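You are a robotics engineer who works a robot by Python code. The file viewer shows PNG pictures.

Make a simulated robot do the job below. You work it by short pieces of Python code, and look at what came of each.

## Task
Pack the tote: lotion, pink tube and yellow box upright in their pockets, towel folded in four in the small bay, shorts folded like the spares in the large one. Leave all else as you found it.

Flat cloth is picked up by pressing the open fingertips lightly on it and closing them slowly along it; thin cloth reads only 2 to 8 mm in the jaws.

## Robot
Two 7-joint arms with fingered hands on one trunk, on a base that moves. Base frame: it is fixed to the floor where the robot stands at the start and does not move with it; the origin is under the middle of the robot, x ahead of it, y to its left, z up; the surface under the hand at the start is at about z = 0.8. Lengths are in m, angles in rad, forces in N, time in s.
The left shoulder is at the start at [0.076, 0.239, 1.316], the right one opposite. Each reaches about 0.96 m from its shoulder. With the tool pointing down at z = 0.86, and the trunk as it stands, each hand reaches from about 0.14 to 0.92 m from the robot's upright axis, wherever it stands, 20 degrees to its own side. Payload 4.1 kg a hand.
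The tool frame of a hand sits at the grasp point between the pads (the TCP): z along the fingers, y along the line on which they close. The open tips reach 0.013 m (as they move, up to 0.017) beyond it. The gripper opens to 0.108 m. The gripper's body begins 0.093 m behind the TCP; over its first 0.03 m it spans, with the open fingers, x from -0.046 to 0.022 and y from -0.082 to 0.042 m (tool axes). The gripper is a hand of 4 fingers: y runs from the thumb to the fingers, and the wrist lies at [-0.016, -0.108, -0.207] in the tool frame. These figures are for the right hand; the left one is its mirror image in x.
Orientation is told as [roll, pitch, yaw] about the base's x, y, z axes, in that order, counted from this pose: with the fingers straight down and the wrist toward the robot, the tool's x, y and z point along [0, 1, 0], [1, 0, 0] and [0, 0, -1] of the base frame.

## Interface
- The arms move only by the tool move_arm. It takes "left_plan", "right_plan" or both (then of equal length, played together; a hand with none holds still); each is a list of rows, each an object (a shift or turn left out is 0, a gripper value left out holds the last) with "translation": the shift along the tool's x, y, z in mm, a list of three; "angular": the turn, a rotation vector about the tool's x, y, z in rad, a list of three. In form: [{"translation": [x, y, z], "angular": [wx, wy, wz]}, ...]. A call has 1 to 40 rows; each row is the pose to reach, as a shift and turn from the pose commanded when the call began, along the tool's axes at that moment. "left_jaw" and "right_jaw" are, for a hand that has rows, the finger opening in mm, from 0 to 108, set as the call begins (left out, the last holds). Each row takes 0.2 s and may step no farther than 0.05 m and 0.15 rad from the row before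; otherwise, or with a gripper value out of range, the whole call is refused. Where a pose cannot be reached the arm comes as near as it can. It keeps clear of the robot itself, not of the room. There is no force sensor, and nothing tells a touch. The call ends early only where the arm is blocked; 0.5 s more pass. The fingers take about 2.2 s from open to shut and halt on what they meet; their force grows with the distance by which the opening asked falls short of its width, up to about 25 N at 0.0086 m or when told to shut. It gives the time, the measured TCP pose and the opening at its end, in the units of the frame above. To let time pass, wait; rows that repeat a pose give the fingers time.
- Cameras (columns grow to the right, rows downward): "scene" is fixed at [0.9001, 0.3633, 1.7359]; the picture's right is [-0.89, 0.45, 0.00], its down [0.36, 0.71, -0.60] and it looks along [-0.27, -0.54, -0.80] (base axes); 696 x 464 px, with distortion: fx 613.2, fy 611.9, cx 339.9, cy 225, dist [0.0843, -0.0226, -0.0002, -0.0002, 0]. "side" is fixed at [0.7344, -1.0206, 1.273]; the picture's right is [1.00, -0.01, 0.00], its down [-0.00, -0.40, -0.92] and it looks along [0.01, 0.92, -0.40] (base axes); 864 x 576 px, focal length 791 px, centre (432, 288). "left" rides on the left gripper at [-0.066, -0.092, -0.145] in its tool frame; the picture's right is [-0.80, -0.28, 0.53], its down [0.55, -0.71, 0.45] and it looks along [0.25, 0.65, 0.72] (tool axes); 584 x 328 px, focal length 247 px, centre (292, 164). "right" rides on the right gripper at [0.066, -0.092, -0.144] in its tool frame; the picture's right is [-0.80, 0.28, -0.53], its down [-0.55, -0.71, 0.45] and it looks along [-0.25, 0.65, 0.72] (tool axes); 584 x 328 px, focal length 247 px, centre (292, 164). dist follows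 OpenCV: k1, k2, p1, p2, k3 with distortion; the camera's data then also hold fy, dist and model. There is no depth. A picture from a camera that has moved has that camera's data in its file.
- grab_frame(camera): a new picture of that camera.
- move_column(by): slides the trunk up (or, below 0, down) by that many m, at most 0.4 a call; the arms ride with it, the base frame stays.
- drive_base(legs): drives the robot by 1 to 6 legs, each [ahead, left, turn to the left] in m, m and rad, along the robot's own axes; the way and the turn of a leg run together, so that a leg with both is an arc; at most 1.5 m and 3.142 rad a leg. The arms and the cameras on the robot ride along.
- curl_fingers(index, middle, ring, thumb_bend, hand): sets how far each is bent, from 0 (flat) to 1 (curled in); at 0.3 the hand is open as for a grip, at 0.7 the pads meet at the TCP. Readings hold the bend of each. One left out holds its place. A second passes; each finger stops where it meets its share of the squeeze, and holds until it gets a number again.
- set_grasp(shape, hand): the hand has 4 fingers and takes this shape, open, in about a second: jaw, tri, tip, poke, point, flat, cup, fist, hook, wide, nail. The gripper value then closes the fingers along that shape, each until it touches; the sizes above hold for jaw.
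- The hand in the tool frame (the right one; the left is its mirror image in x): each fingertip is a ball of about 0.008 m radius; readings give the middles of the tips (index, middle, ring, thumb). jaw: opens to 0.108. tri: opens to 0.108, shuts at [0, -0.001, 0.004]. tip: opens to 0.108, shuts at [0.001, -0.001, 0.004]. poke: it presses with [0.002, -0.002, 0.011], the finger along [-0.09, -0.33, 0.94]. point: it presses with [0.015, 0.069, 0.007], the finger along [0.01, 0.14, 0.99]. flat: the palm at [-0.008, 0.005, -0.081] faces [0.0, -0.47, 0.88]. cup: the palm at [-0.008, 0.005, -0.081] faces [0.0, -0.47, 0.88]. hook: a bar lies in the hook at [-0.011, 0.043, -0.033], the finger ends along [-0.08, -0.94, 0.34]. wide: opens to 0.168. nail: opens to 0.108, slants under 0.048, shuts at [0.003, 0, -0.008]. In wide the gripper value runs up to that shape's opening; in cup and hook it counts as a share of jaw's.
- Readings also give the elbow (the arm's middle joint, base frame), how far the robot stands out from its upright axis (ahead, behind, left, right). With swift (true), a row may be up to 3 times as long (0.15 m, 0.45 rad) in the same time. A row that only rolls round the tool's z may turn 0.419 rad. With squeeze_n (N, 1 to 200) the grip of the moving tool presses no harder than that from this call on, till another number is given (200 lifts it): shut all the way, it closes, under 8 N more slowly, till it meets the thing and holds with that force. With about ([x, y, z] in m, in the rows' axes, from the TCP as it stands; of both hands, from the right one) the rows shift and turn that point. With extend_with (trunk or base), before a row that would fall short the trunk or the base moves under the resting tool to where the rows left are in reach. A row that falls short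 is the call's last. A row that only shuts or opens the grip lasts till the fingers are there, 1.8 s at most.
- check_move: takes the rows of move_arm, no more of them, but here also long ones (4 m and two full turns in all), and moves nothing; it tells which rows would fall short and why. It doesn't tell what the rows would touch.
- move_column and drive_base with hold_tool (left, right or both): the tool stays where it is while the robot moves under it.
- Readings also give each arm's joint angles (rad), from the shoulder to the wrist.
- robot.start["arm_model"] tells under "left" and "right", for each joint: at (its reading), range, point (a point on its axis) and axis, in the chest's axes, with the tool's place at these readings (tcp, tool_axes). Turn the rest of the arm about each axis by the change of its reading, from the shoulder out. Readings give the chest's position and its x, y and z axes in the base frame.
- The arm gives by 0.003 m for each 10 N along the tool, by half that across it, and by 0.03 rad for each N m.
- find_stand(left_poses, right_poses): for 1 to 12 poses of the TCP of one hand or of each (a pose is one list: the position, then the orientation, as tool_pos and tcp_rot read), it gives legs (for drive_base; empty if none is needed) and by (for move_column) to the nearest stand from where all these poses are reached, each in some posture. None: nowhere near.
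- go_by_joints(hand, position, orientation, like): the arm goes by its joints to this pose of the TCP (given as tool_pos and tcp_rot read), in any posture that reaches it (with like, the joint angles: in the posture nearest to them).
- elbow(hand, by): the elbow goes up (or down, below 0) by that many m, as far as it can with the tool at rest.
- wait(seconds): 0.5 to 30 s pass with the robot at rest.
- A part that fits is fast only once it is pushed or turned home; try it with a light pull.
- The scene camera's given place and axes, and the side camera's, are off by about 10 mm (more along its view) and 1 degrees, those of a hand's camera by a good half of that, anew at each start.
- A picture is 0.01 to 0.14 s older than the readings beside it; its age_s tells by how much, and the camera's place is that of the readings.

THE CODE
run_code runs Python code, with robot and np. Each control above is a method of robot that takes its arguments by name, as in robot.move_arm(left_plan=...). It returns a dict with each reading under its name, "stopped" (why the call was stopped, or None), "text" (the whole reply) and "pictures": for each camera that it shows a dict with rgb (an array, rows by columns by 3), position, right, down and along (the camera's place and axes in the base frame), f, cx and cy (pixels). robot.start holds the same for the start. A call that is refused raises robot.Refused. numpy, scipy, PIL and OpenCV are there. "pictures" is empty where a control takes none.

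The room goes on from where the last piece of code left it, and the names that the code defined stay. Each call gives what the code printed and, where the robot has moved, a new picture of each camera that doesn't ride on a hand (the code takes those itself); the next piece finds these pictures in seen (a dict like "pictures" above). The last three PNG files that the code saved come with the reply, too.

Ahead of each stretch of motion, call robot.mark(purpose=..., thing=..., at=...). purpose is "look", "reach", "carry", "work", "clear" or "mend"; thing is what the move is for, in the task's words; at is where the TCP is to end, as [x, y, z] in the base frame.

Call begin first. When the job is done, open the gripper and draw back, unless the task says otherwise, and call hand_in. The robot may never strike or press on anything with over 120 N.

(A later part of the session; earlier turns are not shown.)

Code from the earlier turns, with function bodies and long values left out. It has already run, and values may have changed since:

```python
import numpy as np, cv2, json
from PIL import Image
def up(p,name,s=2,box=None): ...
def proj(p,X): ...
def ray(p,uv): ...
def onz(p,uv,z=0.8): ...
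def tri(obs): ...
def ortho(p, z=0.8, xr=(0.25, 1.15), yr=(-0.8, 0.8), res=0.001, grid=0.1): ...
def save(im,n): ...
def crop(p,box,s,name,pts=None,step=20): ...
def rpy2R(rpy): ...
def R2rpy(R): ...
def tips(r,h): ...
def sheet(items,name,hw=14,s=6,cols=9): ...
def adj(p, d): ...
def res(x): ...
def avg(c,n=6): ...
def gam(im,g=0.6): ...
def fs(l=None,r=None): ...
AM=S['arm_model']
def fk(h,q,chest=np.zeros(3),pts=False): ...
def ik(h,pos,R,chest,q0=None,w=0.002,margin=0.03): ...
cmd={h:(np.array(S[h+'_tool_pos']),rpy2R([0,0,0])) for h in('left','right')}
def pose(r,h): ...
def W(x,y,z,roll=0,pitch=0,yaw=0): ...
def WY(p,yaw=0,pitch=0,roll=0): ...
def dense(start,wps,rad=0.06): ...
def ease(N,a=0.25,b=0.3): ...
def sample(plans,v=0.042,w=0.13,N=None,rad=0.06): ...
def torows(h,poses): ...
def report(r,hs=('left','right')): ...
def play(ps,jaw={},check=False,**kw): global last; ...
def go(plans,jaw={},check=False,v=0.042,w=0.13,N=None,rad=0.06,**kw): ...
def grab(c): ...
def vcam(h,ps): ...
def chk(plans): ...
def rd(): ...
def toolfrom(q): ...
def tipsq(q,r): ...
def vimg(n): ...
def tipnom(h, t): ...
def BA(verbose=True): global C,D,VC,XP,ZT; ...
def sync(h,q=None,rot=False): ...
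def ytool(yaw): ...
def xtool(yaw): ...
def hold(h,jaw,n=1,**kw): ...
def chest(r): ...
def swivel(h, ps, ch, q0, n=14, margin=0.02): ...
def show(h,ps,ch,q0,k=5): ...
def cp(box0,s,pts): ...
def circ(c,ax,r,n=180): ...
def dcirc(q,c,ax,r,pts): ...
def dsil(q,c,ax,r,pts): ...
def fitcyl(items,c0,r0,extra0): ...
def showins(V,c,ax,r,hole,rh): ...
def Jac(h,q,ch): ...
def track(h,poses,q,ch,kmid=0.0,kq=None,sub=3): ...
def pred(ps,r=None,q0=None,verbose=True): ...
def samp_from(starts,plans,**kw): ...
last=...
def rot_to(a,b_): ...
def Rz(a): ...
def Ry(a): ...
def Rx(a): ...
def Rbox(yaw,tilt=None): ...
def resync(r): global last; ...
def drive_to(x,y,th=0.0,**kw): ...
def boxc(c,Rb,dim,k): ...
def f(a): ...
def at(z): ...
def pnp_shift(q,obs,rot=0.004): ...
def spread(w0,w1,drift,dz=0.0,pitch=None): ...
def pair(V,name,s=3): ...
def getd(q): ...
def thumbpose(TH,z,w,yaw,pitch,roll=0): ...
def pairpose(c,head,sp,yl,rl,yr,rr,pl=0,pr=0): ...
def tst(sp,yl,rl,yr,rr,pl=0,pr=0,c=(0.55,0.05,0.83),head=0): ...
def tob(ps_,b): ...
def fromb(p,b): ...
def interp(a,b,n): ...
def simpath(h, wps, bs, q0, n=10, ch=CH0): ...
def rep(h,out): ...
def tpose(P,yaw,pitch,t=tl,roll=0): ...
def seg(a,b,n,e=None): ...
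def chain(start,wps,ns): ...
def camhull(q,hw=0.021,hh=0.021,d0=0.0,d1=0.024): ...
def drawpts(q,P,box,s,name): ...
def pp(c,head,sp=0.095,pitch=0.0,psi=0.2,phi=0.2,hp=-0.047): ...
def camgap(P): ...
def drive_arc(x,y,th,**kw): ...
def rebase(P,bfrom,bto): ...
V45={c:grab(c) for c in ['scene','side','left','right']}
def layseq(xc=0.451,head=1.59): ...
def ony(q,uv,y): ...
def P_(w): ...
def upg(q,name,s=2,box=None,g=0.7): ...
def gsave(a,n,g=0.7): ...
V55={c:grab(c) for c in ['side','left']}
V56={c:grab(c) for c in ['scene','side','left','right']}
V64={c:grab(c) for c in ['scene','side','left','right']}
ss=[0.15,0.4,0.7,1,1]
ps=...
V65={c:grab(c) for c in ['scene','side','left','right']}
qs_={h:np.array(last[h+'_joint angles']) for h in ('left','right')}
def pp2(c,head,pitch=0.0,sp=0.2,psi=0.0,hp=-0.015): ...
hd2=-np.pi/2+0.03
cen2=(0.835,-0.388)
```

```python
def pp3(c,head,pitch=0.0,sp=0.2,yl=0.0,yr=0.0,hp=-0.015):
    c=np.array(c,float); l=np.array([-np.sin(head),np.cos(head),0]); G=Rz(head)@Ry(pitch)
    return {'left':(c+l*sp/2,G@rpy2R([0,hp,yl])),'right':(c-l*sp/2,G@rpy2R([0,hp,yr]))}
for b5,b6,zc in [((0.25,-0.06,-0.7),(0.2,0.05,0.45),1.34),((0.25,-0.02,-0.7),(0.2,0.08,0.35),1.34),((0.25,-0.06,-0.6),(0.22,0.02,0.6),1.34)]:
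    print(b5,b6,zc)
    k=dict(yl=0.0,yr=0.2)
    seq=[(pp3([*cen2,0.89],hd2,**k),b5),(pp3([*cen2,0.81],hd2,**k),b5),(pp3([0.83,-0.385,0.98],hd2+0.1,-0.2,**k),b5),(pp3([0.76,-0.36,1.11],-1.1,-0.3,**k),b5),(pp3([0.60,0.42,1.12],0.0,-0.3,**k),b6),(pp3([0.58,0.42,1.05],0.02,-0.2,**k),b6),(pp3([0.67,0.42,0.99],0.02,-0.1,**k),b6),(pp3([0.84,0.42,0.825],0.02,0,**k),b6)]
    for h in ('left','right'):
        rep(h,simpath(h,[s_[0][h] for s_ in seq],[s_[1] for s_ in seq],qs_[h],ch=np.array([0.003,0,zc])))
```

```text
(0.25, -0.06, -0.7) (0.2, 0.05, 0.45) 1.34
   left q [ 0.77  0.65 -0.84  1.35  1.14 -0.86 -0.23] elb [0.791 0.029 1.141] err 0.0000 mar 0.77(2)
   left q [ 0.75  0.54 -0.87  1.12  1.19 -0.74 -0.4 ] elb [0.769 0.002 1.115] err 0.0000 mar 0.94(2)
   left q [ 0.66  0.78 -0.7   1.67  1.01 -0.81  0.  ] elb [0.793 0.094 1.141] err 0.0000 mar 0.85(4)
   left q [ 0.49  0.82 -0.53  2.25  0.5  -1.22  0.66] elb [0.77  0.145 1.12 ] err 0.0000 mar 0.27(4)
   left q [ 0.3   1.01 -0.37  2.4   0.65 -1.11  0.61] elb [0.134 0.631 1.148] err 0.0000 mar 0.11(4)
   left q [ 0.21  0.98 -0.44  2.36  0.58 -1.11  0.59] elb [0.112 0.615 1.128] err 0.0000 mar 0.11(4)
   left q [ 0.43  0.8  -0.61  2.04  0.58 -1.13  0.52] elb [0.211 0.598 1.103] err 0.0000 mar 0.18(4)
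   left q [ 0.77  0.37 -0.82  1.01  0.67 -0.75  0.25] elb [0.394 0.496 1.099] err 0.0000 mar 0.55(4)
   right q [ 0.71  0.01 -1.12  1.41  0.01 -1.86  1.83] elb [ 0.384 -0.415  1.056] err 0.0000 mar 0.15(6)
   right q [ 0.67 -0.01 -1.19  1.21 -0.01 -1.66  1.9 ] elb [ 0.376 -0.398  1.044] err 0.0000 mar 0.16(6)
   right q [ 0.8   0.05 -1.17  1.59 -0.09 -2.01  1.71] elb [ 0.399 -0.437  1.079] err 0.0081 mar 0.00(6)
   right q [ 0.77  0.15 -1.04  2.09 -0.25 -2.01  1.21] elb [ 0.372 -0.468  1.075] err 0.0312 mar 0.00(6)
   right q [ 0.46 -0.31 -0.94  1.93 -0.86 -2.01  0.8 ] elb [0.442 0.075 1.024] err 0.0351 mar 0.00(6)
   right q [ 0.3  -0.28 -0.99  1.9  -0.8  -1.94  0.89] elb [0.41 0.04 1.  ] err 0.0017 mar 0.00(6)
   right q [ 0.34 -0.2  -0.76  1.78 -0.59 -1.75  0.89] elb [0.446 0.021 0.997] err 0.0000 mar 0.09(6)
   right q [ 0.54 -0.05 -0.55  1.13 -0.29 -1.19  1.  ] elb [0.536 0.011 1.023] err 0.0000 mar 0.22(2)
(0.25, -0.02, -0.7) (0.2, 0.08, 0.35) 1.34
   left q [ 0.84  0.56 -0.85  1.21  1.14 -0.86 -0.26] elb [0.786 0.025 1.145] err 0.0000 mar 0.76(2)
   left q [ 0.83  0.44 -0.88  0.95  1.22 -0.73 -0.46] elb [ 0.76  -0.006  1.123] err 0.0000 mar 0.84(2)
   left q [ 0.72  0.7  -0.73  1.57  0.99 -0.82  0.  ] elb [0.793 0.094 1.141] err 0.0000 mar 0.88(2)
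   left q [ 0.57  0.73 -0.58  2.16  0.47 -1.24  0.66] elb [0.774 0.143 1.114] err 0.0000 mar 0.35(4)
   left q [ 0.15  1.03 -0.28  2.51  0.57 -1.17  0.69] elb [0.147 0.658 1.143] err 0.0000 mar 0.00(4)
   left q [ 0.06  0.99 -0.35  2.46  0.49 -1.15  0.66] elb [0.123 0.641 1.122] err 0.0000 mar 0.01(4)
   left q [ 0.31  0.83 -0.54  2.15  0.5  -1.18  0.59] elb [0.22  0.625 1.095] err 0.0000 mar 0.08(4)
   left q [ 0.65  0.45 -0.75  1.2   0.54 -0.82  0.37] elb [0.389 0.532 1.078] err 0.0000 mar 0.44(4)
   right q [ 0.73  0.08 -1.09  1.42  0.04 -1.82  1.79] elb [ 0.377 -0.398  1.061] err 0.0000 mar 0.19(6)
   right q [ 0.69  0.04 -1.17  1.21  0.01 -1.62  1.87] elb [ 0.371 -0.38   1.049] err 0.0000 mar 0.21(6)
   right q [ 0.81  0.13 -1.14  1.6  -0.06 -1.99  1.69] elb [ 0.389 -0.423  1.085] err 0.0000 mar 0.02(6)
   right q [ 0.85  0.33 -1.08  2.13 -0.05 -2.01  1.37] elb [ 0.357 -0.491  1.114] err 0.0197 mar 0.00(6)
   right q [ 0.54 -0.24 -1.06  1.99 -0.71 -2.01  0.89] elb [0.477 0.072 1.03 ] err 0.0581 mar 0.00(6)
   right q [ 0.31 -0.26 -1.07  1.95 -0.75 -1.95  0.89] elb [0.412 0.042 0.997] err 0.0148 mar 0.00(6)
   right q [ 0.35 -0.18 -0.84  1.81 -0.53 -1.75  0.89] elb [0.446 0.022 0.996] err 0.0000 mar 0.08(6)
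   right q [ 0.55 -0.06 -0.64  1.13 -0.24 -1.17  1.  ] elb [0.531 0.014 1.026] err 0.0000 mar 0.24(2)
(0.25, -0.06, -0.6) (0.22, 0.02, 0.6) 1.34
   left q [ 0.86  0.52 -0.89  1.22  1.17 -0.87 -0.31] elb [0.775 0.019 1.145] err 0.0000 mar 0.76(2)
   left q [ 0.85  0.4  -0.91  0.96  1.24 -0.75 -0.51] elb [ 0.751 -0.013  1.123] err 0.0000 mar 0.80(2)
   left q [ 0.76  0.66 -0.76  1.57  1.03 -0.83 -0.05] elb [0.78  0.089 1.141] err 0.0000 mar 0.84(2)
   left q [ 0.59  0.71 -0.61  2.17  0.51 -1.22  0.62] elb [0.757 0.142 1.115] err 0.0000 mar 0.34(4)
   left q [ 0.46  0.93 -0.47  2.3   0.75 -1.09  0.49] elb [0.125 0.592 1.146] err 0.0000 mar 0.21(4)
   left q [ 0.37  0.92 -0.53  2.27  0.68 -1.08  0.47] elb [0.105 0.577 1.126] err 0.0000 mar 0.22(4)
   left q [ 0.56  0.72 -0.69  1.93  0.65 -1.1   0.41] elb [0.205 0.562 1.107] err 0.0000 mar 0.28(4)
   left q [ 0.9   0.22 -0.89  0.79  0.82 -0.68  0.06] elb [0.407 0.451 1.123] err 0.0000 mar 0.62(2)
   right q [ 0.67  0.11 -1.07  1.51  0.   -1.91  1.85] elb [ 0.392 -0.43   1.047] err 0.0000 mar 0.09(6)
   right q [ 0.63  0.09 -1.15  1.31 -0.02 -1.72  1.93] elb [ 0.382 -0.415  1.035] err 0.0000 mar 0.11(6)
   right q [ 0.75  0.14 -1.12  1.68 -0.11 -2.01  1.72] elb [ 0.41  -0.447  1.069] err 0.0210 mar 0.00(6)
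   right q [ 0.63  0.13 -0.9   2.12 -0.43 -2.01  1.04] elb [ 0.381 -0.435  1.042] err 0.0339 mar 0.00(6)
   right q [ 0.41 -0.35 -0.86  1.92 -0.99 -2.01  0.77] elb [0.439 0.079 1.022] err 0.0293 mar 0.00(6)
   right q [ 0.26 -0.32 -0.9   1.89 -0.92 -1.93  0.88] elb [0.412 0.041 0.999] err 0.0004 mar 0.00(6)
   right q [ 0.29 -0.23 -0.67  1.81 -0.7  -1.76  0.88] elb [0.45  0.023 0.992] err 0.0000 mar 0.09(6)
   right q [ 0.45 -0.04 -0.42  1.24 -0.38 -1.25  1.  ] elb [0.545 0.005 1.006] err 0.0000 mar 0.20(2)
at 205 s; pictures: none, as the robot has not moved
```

```python
def elbz(h,q,ch): return np.array(fk(h,q,ch,True)[2])[3]
def tuck(h,q,ch,by):
    q=q.copy(); p,R=fk(h,q,ch); z0=elbz(h,q,ch)[2]; rg=np.array(AM[h]['range'])
    for i in range(400):
        J=Jac(h,q,ch); J=J[0] if isinstance(J,tuple) and np.shape(J[0])==(6,7) else (J if not isinstance(J,tuple) else [a for a in J if np.shape(a)==(6,7)][0])
        n=np.linalg.svd(J)[2][-1]
        dz=elbz(h,q+1e-3*n,ch)[2]-elbz(h,q,ch)[2]
        n=n*np.sign(dz*by)
        q2=track(h,[(p,R)],q+0.01*n,ch)[-1][0]
        if abs(dz)<1e-6 or np.min(np.minimum(q2-rg[:,0],rg[:,1]-q2))<0.02: break
        q=q2
        if abs(elbz(h,q,ch)[2]-z0)>=abs(by): break
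    return q
def simseq(h,steps,q0):
    q=q0; out=[]
    for st in steps:
        if st[0]=='tuck':
            if st[1]==h: q=tuck(h,q,ch,st[2]); out.append((q,fromb(elbz(h,q,ch),b),0.0,np.array([9])))
            continue
        P,b,zc=st; ch=np.array([0.003,0,zc])
        o=simpath(h,[P[h]],[b],q,ch=ch)[0]; q=o[0]; out.append(o)
    return out
k=dict(yl=0.0,yr=0.2)
for b5,b6,zc,tk in [((0.25,-0.03,-0.7),(0.2,0.05,0.45),1.42,-0.1),((0.25,-0.03,-0.7),(0.17,0.02,0.5),1.42,-0.1)]:
    print(b5,b6,zc)
    steps=[(pp3([*cen2,0.89],hd2,**k),b5,1.34),(pp3([*cen2,0.81],hd2,**k),b5,1.34),(pp3([0.83,-0.385,0.95],hd2+0.05,-0.25,**k),b5,1.34),(pp3([0.78,-0.37,1.04],-1.2,-0.45,**k),b5,1.34),(pp3([0.60,0.42,1.04],0.0,-0.45,**k),b6,1.34),('tuck','left',tk),(pp3([0.585,0.42,1.06],0.02,-0.35,**k),b6,zc),(pp3([0.67,0.42,0.99],0.02,-0.2,**k),b6,zc),(pp3([0.84,0.42,0.825],0.02,-0.1,**k),b6,zc)]
    for h in ('left','right'): rep(h,simseq(h,steps,qs_[h]))
```

```text
(0.25, -0.03, -0.7) (0.2, 0.05, 0.45) 1.42
   left q [ 0.82  0.58 -0.85  1.25  1.14 -0.86 -0.25] elb [0.788 0.027 1.143] err 0.0000 mar 0.76(2)
   left q [ 0.81  0.47 -0.88  1.    1.21 -0.74 -0.44] elb [ 0.763 -0.003  1.121] err 0.0000 mar 0.87(2)
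   left q [ 0.68  0.69 -0.73  1.52  1.07 -0.72 -0.15] elb [0.786 0.092 1.129] err 0.0000 mar 0.90(2)
   left q [ 0.39  0.63 -0.51  2.    0.42 -0.87  0.39] elb [0.721 0.153 1.06 ] err 0.0000 mar 0.51(4)
   left q [ 0.06  0.81 -0.36  2.3   0.42 -0.84  0.43] elb [0.088 0.561 1.069] err 0.0000 mar 0.22(4)
   left q [ 0.07  0.21  0.05  2.32  0.56 -1.3  -0.2 ] elb [0.179 0.395 0.969] err 0.0000 mar 9.00(1)
   left q [ 0.    0.19  0.02  2.26  0.5  -1.27 -0.24] elb [0.157 0.377 1.044] err 0.0000 mar 0.20(4)
   left q [ 0.19  0.14 -0.07  1.89  0.37 -1.22 -0.23] elb [0.235 0.384 1.053] err 0.0000 mar 0.29(4)
   left q [ 0.73  0.04 -0.14  0.62  0.46 -0.57 -0.37] elb [0.424 0.399 1.152] err 0.0000 mar 0.44(2)
   right q [ 0.73  0.06 -1.1   1.42  0.03 -1.83  1.8 ] elb [ 0.378 -0.403  1.06 ] err 0.0000 mar 0.18(6)
   right q [ 0.68  0.03 -1.17  1.21  0.01 -1.63  1.88] elb [ 0.372 -0.384  1.047] err 0.0000 mar 0.20(6)
   right q [ 0.79  0.07 -1.2   1.5  -0.11 -1.99  1.77] elb [ 0.392 -0.411  1.074] err 0.0000 mar 0.02(6)
   right q [ 0.81  0.28 -1.28  1.91 -0.27 -2.01  1.53] elb [ 0.355 -0.478  1.091] err 0.0061 mar 0.00(6)
   right q [ 0.55 -0.04 -1.26  1.87 -0.69 -2.01  1.24] elb [0.522 0.011 1.017] err 0.0203 mar 0.00(6)
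   right q [ 0.45 -0.02 -1.27  1.82 -0.65 -1.96  1.32] elb [ 0.499 -0.014  1.078] err 0.0000 mar 0.00(6)
   right q [ 0.45  0.08 -1.1   1.69 -0.42 -1.7   1.35] elb [ 0.527 -0.044  1.081] err 0.0000 mar 0.08(6)
   right q [ 0.63  0.09 -1.03  0.9  -0.2  -1.    1.49] elb [ 0.578 -0.01   1.119] err 0.0000 mar 0.37(6)
(0.25, -0.03, -0.7) (0.17, 0.02, 0.5) 1.42
   left q [ 0.82  0.58 -0.85  1.25  1.14 -0.86 -0.25] elb [0.788 0.027 1.143] err 0.0000 mar 0.76(2)
   left q [ 0.81  0.47 -0.88  1.    1.21 -0.74 -0.44] elb [ 0.763 -0.003  1.121] err 0.0000 mar 0.87(2)
   left q [ 0.68  0.69 -0.73  1.52  1.07 -0.72 -0.15] elb [0.786 0.092 1.129] err 0.0000 mar 0.90(2)
   left q [ 0.39  0.63 -0.51  2.    0.42 -0.87  0.39] elb [0.721 0.153 1.06 ] err 0.0000 mar 0.51(4)
   left q [ 0.21  0.79 -0.42  2.16  0.51 -0.81  0.38] elb [0.085 0.543 1.076] err 0.0000 mar 0.36(4)
   left q [ 0.22  0.11  0.11  2.17  0.56 -1.35 -0.33] elb [0.2   0.357 0.976] err 0.0000 mar 9.00(1)
   left q [ 0.15  0.1   0.08  2.11  0.51 -1.32 -0.36] elb [0.179 0.342 1.049] err 0.0000 mar 0.35(4)
   left q [ 0.33  0.06  0.    1.71  0.37 -1.22 -0.36] elb [0.248 0.352 1.068] err 0.0000 mar 0.44(4)
   left q [-1.15 -0.4  -2.57  0.03  0.62 -2.01 -3.  ] elb [-0.028 -0.071  1.269] err 1.2815 mar 0.00(1)
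   right q [ 0.73  0.06 -1.1   1.42  0.03 -1.83  1.8 ] elb [ 0.378 -0.403  1.06 ] err 0.0000 mar 0.18(6)
   right q [ 0.68  0.03 -1.17  1.21  0.01 -1.63  1.88] elb [ 0.372 -0.384  1.047] err 0.0000 mar 0.20(6)
   right q [ 0.79  0.07 -1.2   1.5  -0.11 -1.99  1.77] elb [ 0.392 -0.411  1.074] err 0.0000 mar 0.02(6)
   right q [ 0.81  0.28 -1.28  1.91 -0.27 -2.01  1.53] elb [ 0.355 -0.478  1.091] err 0.0061 mar 0.00(6)
   right q [ 0.65  0.02 -1.23  1.82 -0.56 -2.01  1.34] elb [0.534 0.002 1.039] err 0.0164 mar 0.00(6)
   right q [ 0.56  0.02 -1.24  1.77 -0.52 -1.96  1.4 ] elb [ 0.512 -0.02   1.098] err 0.0000 mar 0.00(6)
   right q [ 0.55  0.12 -1.09  1.62 -0.32 -1.68  1.43] elb [ 0.538 -0.05   1.101] err 0.0000 mar 0.07(6)
   right q [ 0.73  0.07 -1.08  0.72 -0.1  -0.91  1.55] elb [0.568 0.003 1.142] err 0.0000 mar 0.39(6)
at 205 s; pictures: none, as the robot has not moved
```

```python
for b5,b6,zc,tk,ru in [((0.25,-0.03,-0.7),(0.17,0.17,0.2),1.43,-0.06,0.0),((0.25,-0.03,-0.7),(0.17,0.17,0.2),1.43,-0.06,0.06),((0.25,-0.03,-0.7),(0.19,0.12,0.3),1.43,-0.05,0.06)]:
    print(b5,b6,zc,ru)
    steps=[(pp3([*cen2,0.89],hd2,**k),b5,1.34)]+([('tuck','right',ru)] if ru else [])+[(pp3([*cen2,0.81],hd2,**k),b5,1.34),(pp3([0.83,-0.385,0.93],hd2+0.05,-0.2,**k),b5,1.34),(pp3([0.78,-0.37,1.03],-1.15,-0.35,**k),b5,1.34),(pp3([0.61,0.42,1.03],0.0,-0.35,**k),b6,1.34),('tuck','left',tk),(pp3([0.585,0.42,1.06],0.02,-0.3,**k),b6,zc),(pp3([0.67,0.42,0.99],0.02,-0.2,**k),b6,zc),(pp3([0.84,0.42,0.825],0.02,-0.1,**k),b6,zc)]
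    for h in ('left','right'): rep(h,simseq(h,steps,qs_[h]))
```

```text
(0.25, -0.03, -0.7) (0.17, 0.17, 0.2) 1.43 0.0
   left q [ 0.82  0.58 -0.85  1.25  1.14 -0.86 -0.25] elb [0.788 0.027 1.143] err 0.0000 mar 0.76(2)
   left q [ 0.81  0.47 -0.88  1.    1.21 -0.74 -0.44] elb [ 0.763 -0.003  1.121] err 0.0000 mar 0.87(2)
   left q [ 0.7   0.67 -0.75  1.47  1.07 -0.74 -0.16] elb [0.784 0.082 1.127] err 0.0000 mar 0.90(2)
   left q [ 0.43  0.65 -0.55  2.    0.4  -0.99  0.48] elb [0.732 0.146 1.069] err 0.0000 mar 0.51(4)
   left q [-0.05  0.72 -0.41  2.46  0.09 -1.15  0.66] elb [0.154 0.66  1.043] err 0.0000 mar 0.05(4)
   left q [-0.08  0.4  -0.23  2.48  0.16 -1.29  0.29] elb [0.164 0.558 0.983] err 0.0000 mar 9.00(1)
   left q [-0.21  0.36 -0.26  2.41  0.1  -1.16  0.25] elb [0.113 0.533 1.071] err 0.0000 mar 0.04(4)
   left q [-0.01  0.31 -0.29  2.06  0.11 -1.11  0.25] elb [0.197 0.53  1.062] err 0.0000 mar 0.13(4)
   left q [ 0.45  0.16 -0.32  1.01  0.15 -0.63  0.21] elb [0.38  0.494 1.101] err 0.0000 mar 0.53(4)
   right q [ 0.73  0.06 -1.1   1.42  0.03 -1.83  1.8 ] elb [ 0.378 -0.403  1.06 ] err 0.0000 mar 0.18(6)
   right q [ 0.68  0.03 -1.17  1.21  0.01 -1.63  1.88] elb [ 0.372 -0.384  1.047] err 0.0000 mar 0.20(6)
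   right q [ 0.77  0.07 -1.19  1.48 -0.09 -1.94  1.78] elb [ 0.385 -0.409  1.068] err 0.0000 mar 0.07(6)
   right q [ 0.81  0.32 -1.25  1.95 -0.15 -1.96  1.54] elb [ 0.346 -0.492  1.096] err 0.0000 mar 0.04(6)
   right q [ 0.74  0.2  -1.43  2.13 -0.3  -2.01  1.45] elb [ 0.555 -0.008  1.062] err 0.0118 mar 0.00(6)
   right q [ 0.65  0.21 -1.51  2.07 -0.34 -1.96  1.52] elb [ 0.531 -0.026  1.13 ] err 0.0000 mar 0.00(6)
   right q [ 0.67  0.3  -1.41  1.84 -0.17 -1.62  1.55] elb [ 0.547 -0.056  1.143] err 0.0000 mar 0.08(6)
   right q [ 0.77  0.15 -1.42  0.9   0.01 -0.84  1.59] elb [0.559 0.016 1.159] err 0.0000 mar 0.45(6)
(0.25, -0.03, -0.7) (0.17, 0.17, 0.2) 1.43 0.06
   left q [ 0.82  0.58 -0.85  1.25  1.14 -0.86 -0.25] elb [0.788 0.027 1.143] err 0.0000 mar 0.76(2)
   left q [ 0.81  0.47 -0.88  1.    1.21 -0.74 -0.44] elb [ 0.763 -0.003  1.121] err 0.0000 mar 0.87(2)
   left q [ 0.7   0.67 -0.75  1.47  1.07 -0.74 -0.16] elb [0.784 0.082 1.127] err 0.0000 mar 0.90(2)
   left q [ 0.43  0.65 -0.55  2.    0.4  -0.99  0.48] elb [0.732 0.146 1.069] err 0.0000 mar 0.51(4)
   left q [-0.05  0.72 -0.41  2.46  0.09 -1.15  0.66] elb [0.154 0.66  1.043] err 0.0000 mar 0.05(4)
   left q [-0.08  0.4  -0.23  2.48  0.16 -1.29  0.29] elb [0.164 0.558 0.983] err 0.0000 mar 9.00(1)
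   left q [-0.21  0.36 -0.26  2.41  0.1  -1.16  0.25] elb [0.113 0.533 1.071] err 0.0000 mar 0.04(4)
   left q [-0.01  0.31 -0.29  2.06  0.11 -1.11  0.25] elb [0.197 0.53  1.062] err 0.0000 mar 0.13(4)
   left q [ 0.45  0.16 -0.32  1.01  0.15 -0.63  0.21] elb [0.38  0.494 1.101] err 0.0000 mar 0.53(4)
   right q [ 0.73  0.06 -1.1   1.42  0.03 -1.83  1.8 ] elb [ 0.378 -0.403  1.06 ] err 0.0000 mar 0.18(6)
   right q [ 0.94  0.19 -1.38  1.5   0.38 -1.79  2.1 ] elb [ 0.404 -0.462  1.121] err 0.0000 mar 9.00(1)
   right q [ 0.88  0.13 -1.47  1.29  0.33 -1.61  2.13] elb [ 0.4   -0.436  1.096] err 0.0000 mar 0.23(6)
   right q [ 0.99  0.19 -1.46  1.57  0.28 -1.94  2.09] elb [ 0.416 -0.463  1.134] err 0.0000 mar 0.07(6)
   right q [ 1.09  0.44 -1.53  2.02  0.17 -1.97  1.92] elb [ 0.381 -0.542  1.191] err 0.0000 mar 0.03(6)
   right q [ 1.12  0.28 -1.71  2.22  0.1  -2.01  1.97] elb [0.642 0.011 1.178] err 0.0232 mar 0.00(6)
   right q [ 1.05  0.26 -1.81  2.15  0.06 -2.01  2.04] elb [0.628 0.008 1.241] err 0.0035 mar 0.00(6)
   right q [ 1.05  0.37 -1.79  1.91  0.11 -1.62  2.01] elb [ 0.638 -0.031  1.252] err 0.0000 mar 0.04(6)
   right q [ 0.97  0.19 -1.84  0.95  0.21 -0.81  1.92] elb [0.603 0.023 1.21 ] err 0.0000 mar 0.46(6)
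(0.25, -0.03, -0.7) (0.19, 0.12, 0.3) 1.43 0.06
   left q [ 0.82  0.58 -0.85  1.25  1.14 -0.86 -0.25] elb [0.788 0.027 1.143] err 0.0000 mar 0.76(2)
   left q [ 0.81  0.47 -0.88  1.    1.21 -0.74 -0.44] elb [ 0.763 -0.003  1.121] err 0.0000 mar 0.87(2)
   left q [ 0.7   0.67 -0.75  1.47  1.07 -0.74 -0.16] elb [0.784 0.082 1.127] err 0.0000 mar 0.90(2)
   left q [ 0.43  0.65 -0.55  2.    0.4  -0.99  0.48] elb [0.732 0.146 1.069] err 0.0000 mar 0.51(4)
   left q [-0.01  0.79 -0.39  2.41  0.23 -1.05  0.6 ] elb [0.133 0.63  1.061] err 0.0000 mar 0.10(4)
   left q [-0.03  0.56 -0.24  2.42  0.3  -1.18  0.34] elb [0.144 0.565 1.011] err 0.0000 mar 9.00(1)
   left q [-0.16  0.53 -0.27  2.37  0.24 -1.08  0.3 ] elb [0.102 0.538 1.095] err 0.0000 mar 0.09(4)
   left q [ 0.05  0.44 -0.36  2.02  0.23 -1.05  0.28] elb [0.19  0.531 1.081] err 0.0000 mar 0.18(4)
   left q [ 0.51  0.2  -0.45  0.94  0.31 -0.58  0.17] elb [0.386 0.479 1.116] err 0.0000 mar 0.57(4)
   right q [ 0.73  0.06 -1.1   1.42  0.03 -1.83  1.8 ] elb [ 0.378 -0.403  1.06 ] err 0.0000 mar 0.18(6)
   right q [ 0.94  0.19 -1.38  1.5   0.38 -1.79  2.1 ] elb [ 0.404 -0.462  1.121] err 0.0000 mar 9.00(1)
   right q [ 0.88  0.13 -1.47  1.29  0.33 -1.61  2.13] elb [ 0.4   -0.436  1.096] err 0.0000 mar 0.23(6)
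   right q [ 0.99  0.19 -1.46  1.57  0.28 -1.94  2.09] elb [ 0.416 -0.463  1.134] err 0.0000 mar 0.07(6)
   right q [ 1.09  0.44 -1.53  2.02  0.17 -1.97  1.92] elb [ 0.381 -0.542  1.191] err 0.0000 mar 0.03(6)
   right q [ 1.18  0.23 -1.72  2.19  0.24 -2.01  2.13] elb [0.676 0.039 1.196] err 0.0417 mar 0.00(6)
   right q [ 1.21  0.19 -1.88  2.13  0.3  -2.01  2.3 ] elb [0.671 0.052 1.287] err 0.0142 mar 0.00(6)
   right q [ 1.2   0.32 -1.92  1.91  0.28 -1.67  2.24] elb [0.689 0.007 1.294] err 0.0000 mar 0.03(6)
   right q [ 1.05  0.2  -2.    1.02  0.31 -0.88  2.11] elb [0.65  0.023 1.232] err 0.0000 mar 0.42(6)
at 205 s; pictures: none, as the robot has not moved
```

```python
k2=dict(yl=0.0,yr=0.35)
for b5,b6,tk in [((0.25,-0.03,-0.7),(0.11,0.09,0.35),-0.05),((0.25,-0.03,-0.7),(0.12,0.06,0.45),-0.05),((0.25,-0.03,-0.7),(0.10,0.12,0.25),-0.06)]:
    print(b5,b6)
    steps=[(pp3([*cen2,0.81],hd2,**k),b5,1.34),(pp3([0.83,-0.385,0.93],hd2+0.05,-0.2,**k),b5,1.34),(pp3([0.78,-0.37,1.03],-1.15,-0.35,**k2),b5,1.34),(pp3([0.59,0.42,1.035],0.0,-0.35,**k2),b6,1.34),('tuck','left',tk),(pp3([0.67,0.42,0.99],0.02,-0.25,**k2),b6,1.34),(pp3([0.84,0.42,0.825],0.02,-0.1,**k),b6,1.34)]
    for h in ('left','right'): rep(h,simseq(h,steps,qs_[h]))
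```

```text
(0.25, -0.03, -0.7) (0.11, 0.09, 0.35)
   left q [ 0.83  0.49 -0.94  1.    1.25 -0.7  -0.42] elb [ 0.769 -0.002  1.128] err 0.0000 mar 0.76(2)
   left q [ 0.73  0.7  -0.82  1.47  1.09 -0.69 -0.12] elb [0.792 0.085 1.139] err 0.0000 mar 0.92(2)
   left q [ 0.44  0.69 -0.6   2.    0.4  -0.96  0.53] elb [0.742 0.153 1.08 ] err 0.0000 mar 0.51(4)
   left q [ 0.23  0.81 -0.48  2.22  0.34 -1.    0.61] elb [0.105 0.624 1.08 ] err 0.0000 mar 0.29(4)
   left q [ 0.18  0.6  -0.31  2.22  0.38 -1.13  0.37] elb [0.116 0.567 1.03 ] err 0.0000 mar 9.00(1)
   left q [ 0.36  0.51 -0.4   1.92  0.37 -1.12  0.35] elb [0.194 0.553 1.035] err 0.0000 mar 0.32(4)
   left q [ 0.84  0.2  -0.57  0.69  0.56 -0.6   0.1 ] elb [0.385 0.463 1.108] err 0.0000 mar 0.60(2)
   right q [ 0.65  0.01 -1.12  1.2  -0.05 -1.63  1.83] elb [ 0.369 -0.374  1.041] err 0.0000 mar 0.38(6)
   right q [ 0.73  0.05 -1.15  1.46 -0.16 -1.93  1.73] elb [ 0.381 -0.397  1.06 ] err 0.0000 mar 0.08(6)
   right q [ 0.78  0.35 -1.22  1.99 -0.16 -1.87  1.39] elb [ 0.332 -0.497  1.091] err 0.0000 mar 0.08(6)
   right q [ 0.79  0.23 -1.31  2.02 -0.2  -1.94  1.38] elb [ 0.539 -0.03   1.082] err 0.0000 mar 0.07(6)
   right q [ 0.79  0.34 -1.21  1.85 -0.05 -1.65  1.36] elb [ 0.556 -0.065  1.092] err 0.0000 mar 0.10(6)
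   right q [ 0.86  0.19 -1.19  0.94  0.13 -0.97  1.41] elb [ 0.55  -0.003  1.102] err 0.0000 mar 0.42(6)
(0.25, -0.03, -0.7) (0.12, 0.06, 0.45)
   left q [ 0.83  0.49 -0.94  1.    1.25 -0.7  -0.42] elb [ 0.769 -0.002  1.128] err 0.0000 mar 0.76(2)
   left q [ 0.73  0.7  -0.82  1.47  1.09 -0.69 -0.12] elb [0.792 0.085 1.139] err 0.0000 mar 0.92(2)
   left q [ 0.44  0.69 -0.6   2.    0.4  -0.96  0.53] elb [0.742 0.153 1.08 ] err 0.0000 mar 0.51(4)
   left q [ 0.32  0.8  -0.54  2.14  0.43 -0.95  0.54] elb [0.096 0.599 1.088] err 0.0000 mar 0.37(4)
   left q [ 0.26  0.59 -0.35  2.15  0.46 -1.09  0.3 ] elb [0.11  0.543 1.037] err 0.0000 mar 9.00(1)
   left q [ 0.44  0.49 -0.45  1.84  0.44 -1.08  0.29] elb [0.19  0.53  1.044] err 0.0000 mar 0.39(4)
   left q [ 1.06  0.16 -1.31  0.37  1.38 -0.39 -0.01] elb [0.407 0.432 1.158] err 0.0426 mar 0.34(4)
   right q [ 0.65  0.01 -1.12  1.2  -0.05 -1.63  1.83] elb [ 0.369 -0.374  1.041] err 0.0000 mar 0.38(6)
   right q [ 0.73  0.05 -1.15  1.46 -0.16 -1.93  1.73] elb [ 0.381 -0.397  1.06 ] err 0.0000 mar 0.08(6)
   right q [ 0.78  0.35 -1.22  1.99 -0.16 -1.87  1.39] elb [ 0.332 -0.497  1.091] err 0.0000 mar 0.08(6)
   right q [ 0.78  0.24 -1.28  2.01 -0.21 -2.    1.41] elb [ 0.558 -0.021  1.079] err 0.0000 mar 0.01(6)
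   right q [ 0.76  0.36 -1.18  1.87 -0.06 -1.71  1.39] elb [ 0.578 -0.061  1.088] err 0.0000 mar 0.04(6)
   right q [ 0.82  0.26 -1.15  1.01  0.1  -1.04  1.46] elb [ 0.574 -0.017  1.096] err 0.0000 mar 0.36(6)
(0.25, -0.03, -0.7) (0.1, 0.12, 0.25)
   left q [ 0.83  0.49 -0.94  1.    1.25 -0.7  -0.42] elb [ 0.769 -0.002  1.128] err 0.0000 mar 0.76(2)
   left q [ 0.73  0.7  -0.82  1.47  1.09 -0.69 -0.12] elb [0.792 0.085 1.139] err 0.0000 mar 0.92(2)
   left q [ 0.44  0.69 -0.6   2.    0.4  -0.96  0.53] elb [0.742 0.153 1.08 ] err 0.0000 mar 0.51(4)
   left q [ 0.13  0.81 -0.43  2.29  0.25 -1.05  0.67] elb [0.116 0.648 1.074] err 0.0000 mar 0.23(4)
   left q [ 0.09  0.54 -0.24  2.29  0.3  -1.19  0.36] elb [0.127 0.572 1.013] err 0.0000 mar 9.00(1)
   left q [ 0.27  0.48 -0.31  2.    0.29 -1.18  0.36] elb [0.202 0.56  1.018] err 0.0000 mar 0.25(4)
   left q [ 0.72  0.25 -0.46  0.87  0.41 -0.69  0.19] elb [0.375 0.487 1.079] err 0.0000 mar 0.60(4)
   right q [ 0.65  0.01 -1.12  1.2  -0.05 -1.63  1.83] elb [ 0.369 -0.374  1.041] err 0.0000 mar 0.38(6)
   right q [ 0.73  0.05 -1.15  1.46 -0.16 -1.93  1.73] elb [ 0.381 -0.397  1.06 ] err 0.0000 mar 0.08(6)
   right q [ 0.78  0.35 -1.22  1.99 -0.16 -1.87  1.39] elb [ 0.332 -0.497  1.091] err 0.0000 mar 0.08(6)
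   right q [ 0.81  0.23 -1.33  2.02 -0.18 -1.87  1.35] elb [ 0.518 -0.039  1.085] err 0.0000 mar 0.13(6)
   right q [ 0.82  0.31 -1.24  1.84 -0.03 -1.58  1.33] elb [ 0.532 -0.067  1.097] err 0.0000 mar 0.16(6)
   right q [ 0.91  0.12 -1.23  0.85  0.16 -0.89  1.36] elb [0.526 0.015 1.11 ] err 0.0000 mar 0.49(6)
at 205 s; pictures: none, as the robot has not moved
```

```python
def cropg(q,box,s,name,step=20,g=0.5):
    crop(q,box,s,name,step=step); im=Image.open(name); Image.fromarray((255*(np.array(im)/255.)**g).astype(np.uint8)).save(name)
cropg(V56['scene'],(470,0,696,340),3,'a.png')
cropg(V55['scene'],(500,0,696,400),3,'b.png')
cropg(V45['scene'],(450,0,696,340),3,'c.png')
```

```text
Traceback (most recent call last):
  File "code136", line 4, in <module>
    cropg(V55['scene'],(500,0,696,400),3,'b.png')
          ~~~^^^^^^^^^
KeyError: 'scene'
at 205 s; pictures: a.png
```

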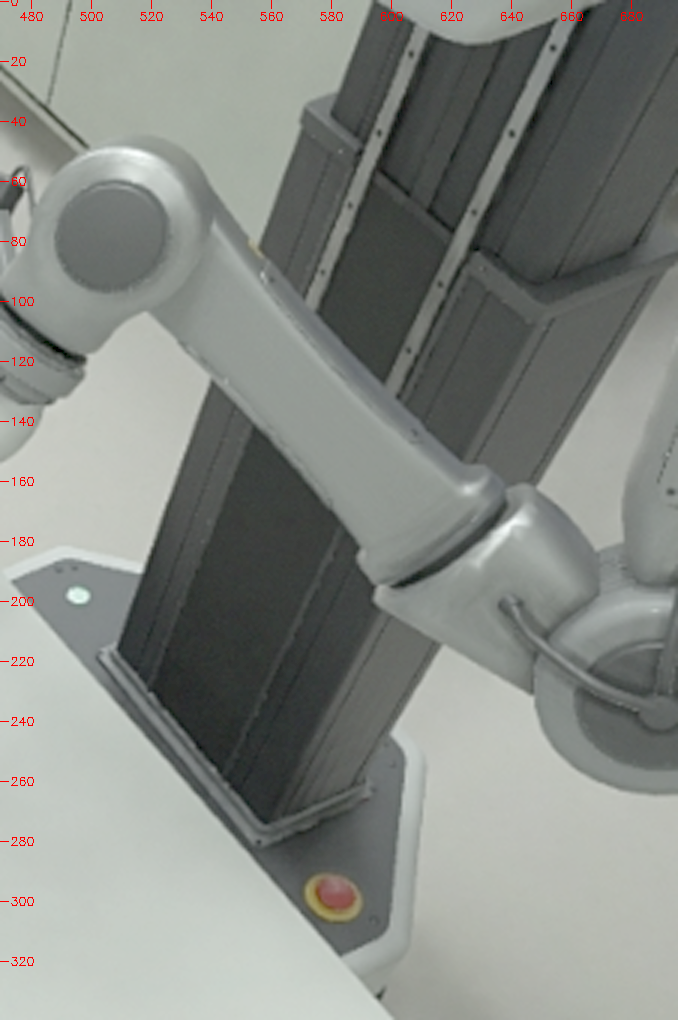

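```python
q=V56['scene']; bb=(0.0486,-0.2812,-0.002)
for z in (0.2,0.25,0.3,0.35):
    print(z,[ (onz(q,uv,z)-[bb[0],bb[1],0]).round(3) for uv in [(557,276),(506,216),(591,260)]])
for z in (0.8,0.85,0.9,0.95):
    print(z,[ (onz(q,uv,z)-[bb[0],bb[1],0]).round(3) for uv in [(649,101),(571,34)]])
```

```text
0.2 [array([-0.104,  0.088,  0.2  ]), array([-0.103, -0.155,  0.2  ]), array([-0.225,  0.088,  0.2  ])]
0.25 [array([-0.072,  0.106,  0.25 ]), array([-0.071, -0.129,  0.25 ]), array([-0.189,  0.106,  0.25 ])]
0.3 [array([-0.041,  0.124,  0.3  ]), array([-0.04 , -0.102,  0.3  ]), array([-0.154,  0.124,  0.3  ])]
0.35 [array([-0.01 ,  0.143,  0.35 ]), array([-0.009, -0.076,  0.35 ]), array([-0.119,  0.143,  0.35 ])]
0.8 [array([-0.172,  0.043,  0.8  ]), array([-0.175, -0.215,  0.8  ])]
0.85 [array([-0.117,  0.075,  0.85 ]), array([-0.119, -0.169,  0.85 ])]
0.9 [array([-0.062,  0.107,  0.9  ]), array([-0.064, -0.123,  0.9  ])]
0.95 [array([-0.007,  0.14 ,  0.95 ]), array([-0.008, -0.076,  0.95 ])]
at 205 s; pictures: none, as the robot has not moved
```

```python
b5=(0.27,-0.03,-0.7); bnow=tuple(last['robot x, y, heading'])
PP=pp3([*cen2,0.895],hd2,yl=0.0,yr=0.15)
tg={h:rebase(PP[h],b5,bnow) for h in PP}
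tr=np.array([-0.001,-0.0155,0.003])
Rs=chain(cmd['right'],[tpose([0.968,-0.577,0.8225],0.04,-0.15,tr),tpose([1.006,-0.578,0.8195],0.04,-0.25,tr),tpose([1.008,-0.575,0.85],0.0,-0.25,tr)],[2,3,1])
R2=samp_from({'right':Rs[-1]},{'right':[WY([0.96,-0.5,0.90],-0.15,-0.1),tg['right']]},rad=0.08)['right']
Rs+=R2
Ls=sample({'left':[WY([0.88,-0.147,0.875],-0.1,0.0),tg['left']]},N=len(Rs),rad=0.03)['left']
ps={'left':Ls,'right':Rs}
print(len(Rs),[round(camgap({'left':a,'right':b}),3) for a,b in zip(ps['left'],ps['right'])])
chk(ps)
robot.mark(purpose='mend',thing='shorts',at=[1.02,-0.578,0.825])
r=play({h:ps[h][:6] for h in ps},jaw={'right':16})
robot.mark(purpose='reach',thing='shorts',at=[cen2[0],cen2[1],0.895])
r=play({h:ps[h][6:] for h in ps},jaw={'left':56,'right':56})
r=drive_arc(*b5)
V66={c:grab(c) for c in ['scene','side','left','right']}
upg(V66['left'],'l.png'); upg(V66['right'],'r.png')
gsave(ortho(V66['side'],0.808,(0.6,1.08),(-0.66,-0.05),0.0006,0.05),'a.png')
```

```text
19 [np.float64(0.263), np.float64(0.269), np.float64(0.28), np.float64(0.293), np.float64(0.305), np.float64(0.302), np.float64(0.295), np.float64(0.279), np.float64(0.254), np.float64(0.224), np.float64(0.19), np.float64(0.157), np.float64(0.126), np.float64(0.098), np.float64(0.071), np.float64(0.052), np.float64(0.042), np.float64(0.039), np.float64(0.039)]
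every row is in reach
t 207.2 stopped None base [0.1638, -0.2826, -0.005] chest [0.1693, -0.2825, 1.3388]
left [ 0.8855 -0.1433  0.8763] [0.0, -0.005, -0.221] err mm [-0.2 -0.9  0.9] rot err [ 0.    -0.003 -0.002] w 0.0348 elbow [0.4851, 0.074, 1.068] q [0.618, 0.445, -0.763, 1.468, 0.354, -1.075, 0.667]
right [ 1.0224 -0.5753  0.858 ] [0.001, -0.255, 0.003] err mm [ 0.1 -1.3  1.3] rot err [ 0.001 -0.005  0.003] w 0.0177 elbow [0.5392, -0.6467, 1.1292] q [0.831, 0.522, -1.019, 0.822, 0.305, -0.436, 1.004]
t 211.0 stopped None base [0.1638, -0.2826, -0.005] chest [0.1707, -0.2799, 1.3393]
left [ 0.9025 -0.1282  0.8933] [-0.004, -0.014, -0.847] err mm [ 0.6  1.2 -1.7] rot err [-0.002  0.004 -0.001] w 0.0526 elbow [0.532, 0.1173, 1.1374] q [0.791, 0.6, -0.846, 1.365, 1.07, -0.888, -0.155]
right [ 0.7515 -0.2624  0.8957] [0.002, -0.015, -0.693] err mm [-0.7 -0.3  0.7] rot err [ 0.002 -0.001  0.003] w 0.0544 elbow [0.4861, -0.4946, 1.0431] q [0.667, 0.066, -1.058, 1.504, -0.038, -1.911, 1.794]
t 213.4 stopped None base [0.2719, -0.0325, -0.713] chest [0.2758, -0.0339, 1.3396]
left [ 0.9312 -0.3954  0.8933] [-0.003, -0.01, -1.553] err mm [0. 0. 0.] rot err [0. 0. 0.] w 0.0526 elbow [0.8055, 0.0328, 1.132] q [0.789, 0.599, -0.846, 1.367, 1.066, -0.89, -0.152]
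right [ 0.7303 -0.3974  0.8953] [0.002, -0.014, -1.402] err mm [0. 0. 0.] rot err [0. 0. 0.] w 0.0544 elbow [0.3783, -0.3972, 1.0438] q [0.667, 0.068, -1.056, 1.506, -0.038, -1.911, 1.794]
[0.81, 0.289, 0.481, 0.306]
at 213 s; pictures: scene, side, l.png, r.png, a.png
```

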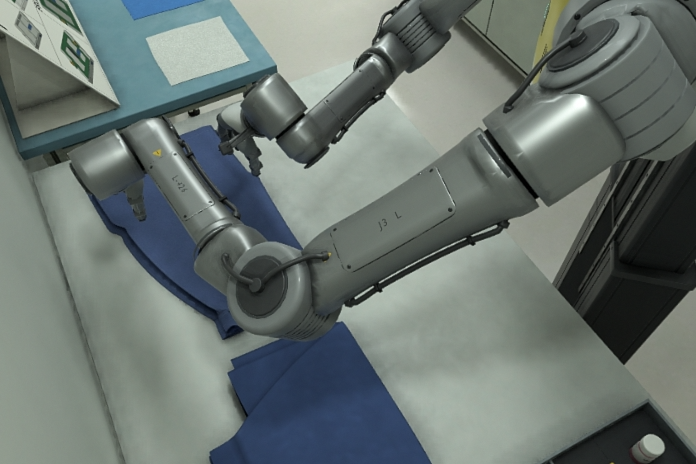

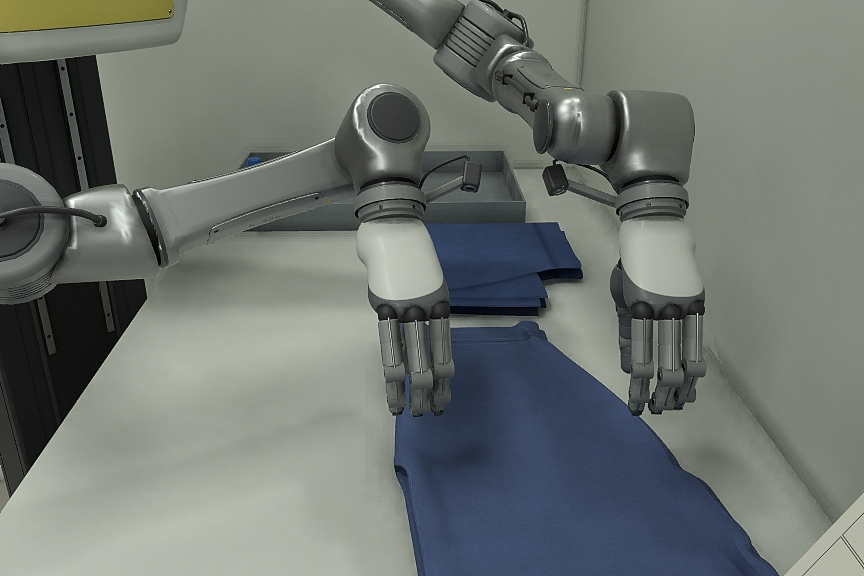

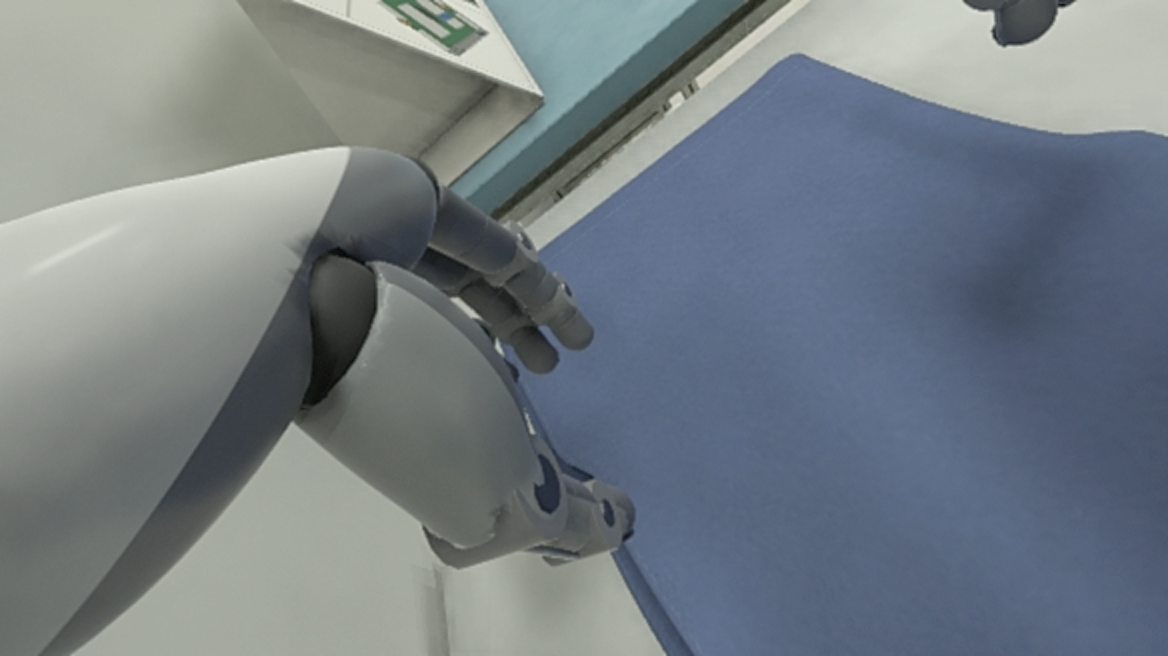

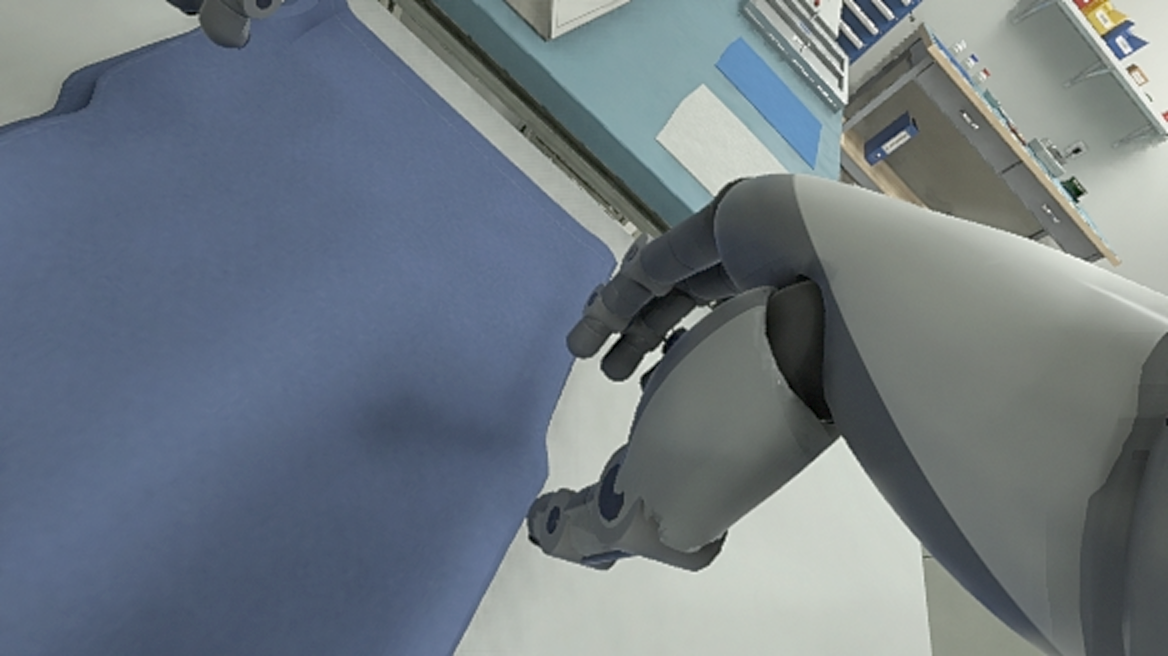

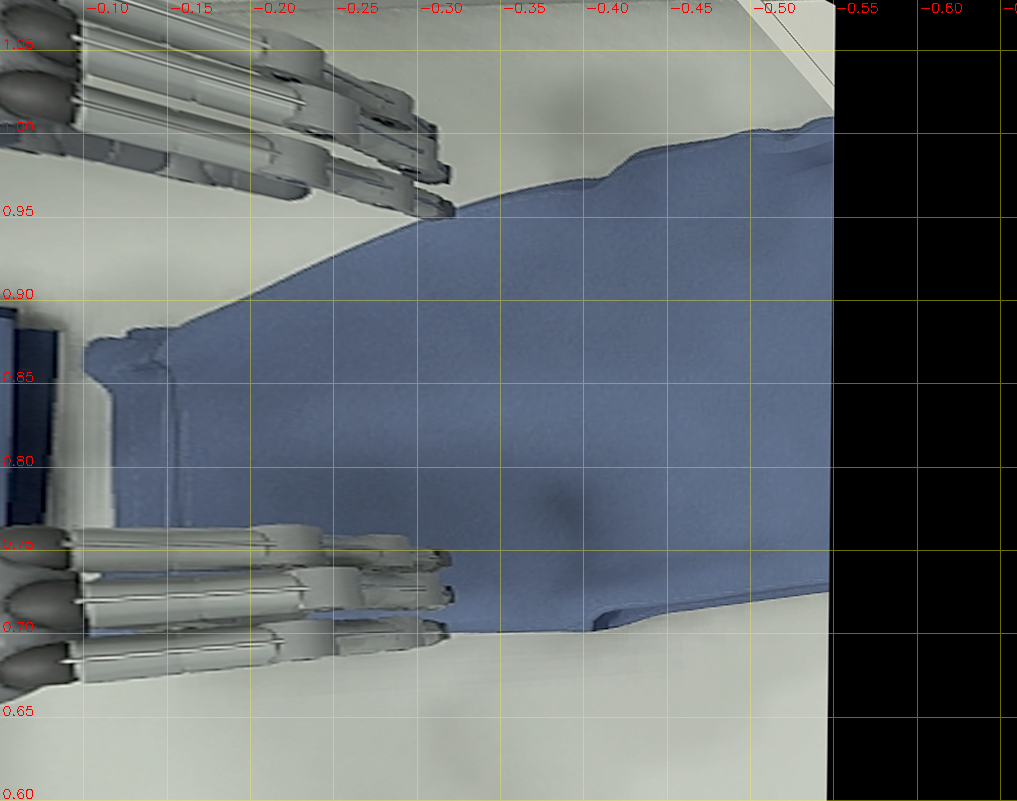

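```python
gsave(ortho(V66['left'],0.807,(0.66,1.06),(-0.64,-0.28),0.0005,0.02),'a.png')
gsave(ortho(V66['right'],0.807,(0.66,1.06),(-0.64,-0.28),0.0005,0.02),'b.png')
bnow=tuple(last['robot x, y, heading']); b6=(0.11,0.09,0.35)
k=dict(yl=0.0,yr=0.15)
sq=[pp3([*cen2,0.81],hd2,**k),pp3([0.83,-0.385,0.93],hd2+0.05,-0.2,**k),pp3([0.78,-0.37,1.03],-1.15,-0.35,**k2)]
sq+= [{h:rebase(P[h],b6,bnow) for h in P} for P in [pp3([0.59,0.42,1.035],0.0,-0.35,**k2),pp3([0.67,0.42,0.99],0.02,-0.25,**k2),pp3([0.84,0.42,0.825],0.02,-0.1,**k)]]
chk({h:[s_[h] for s_ in sq] for h in ('left','right')})
```

```text
every row is in reach
at 213 s; pictures: scene, side, a.png, b.png
```

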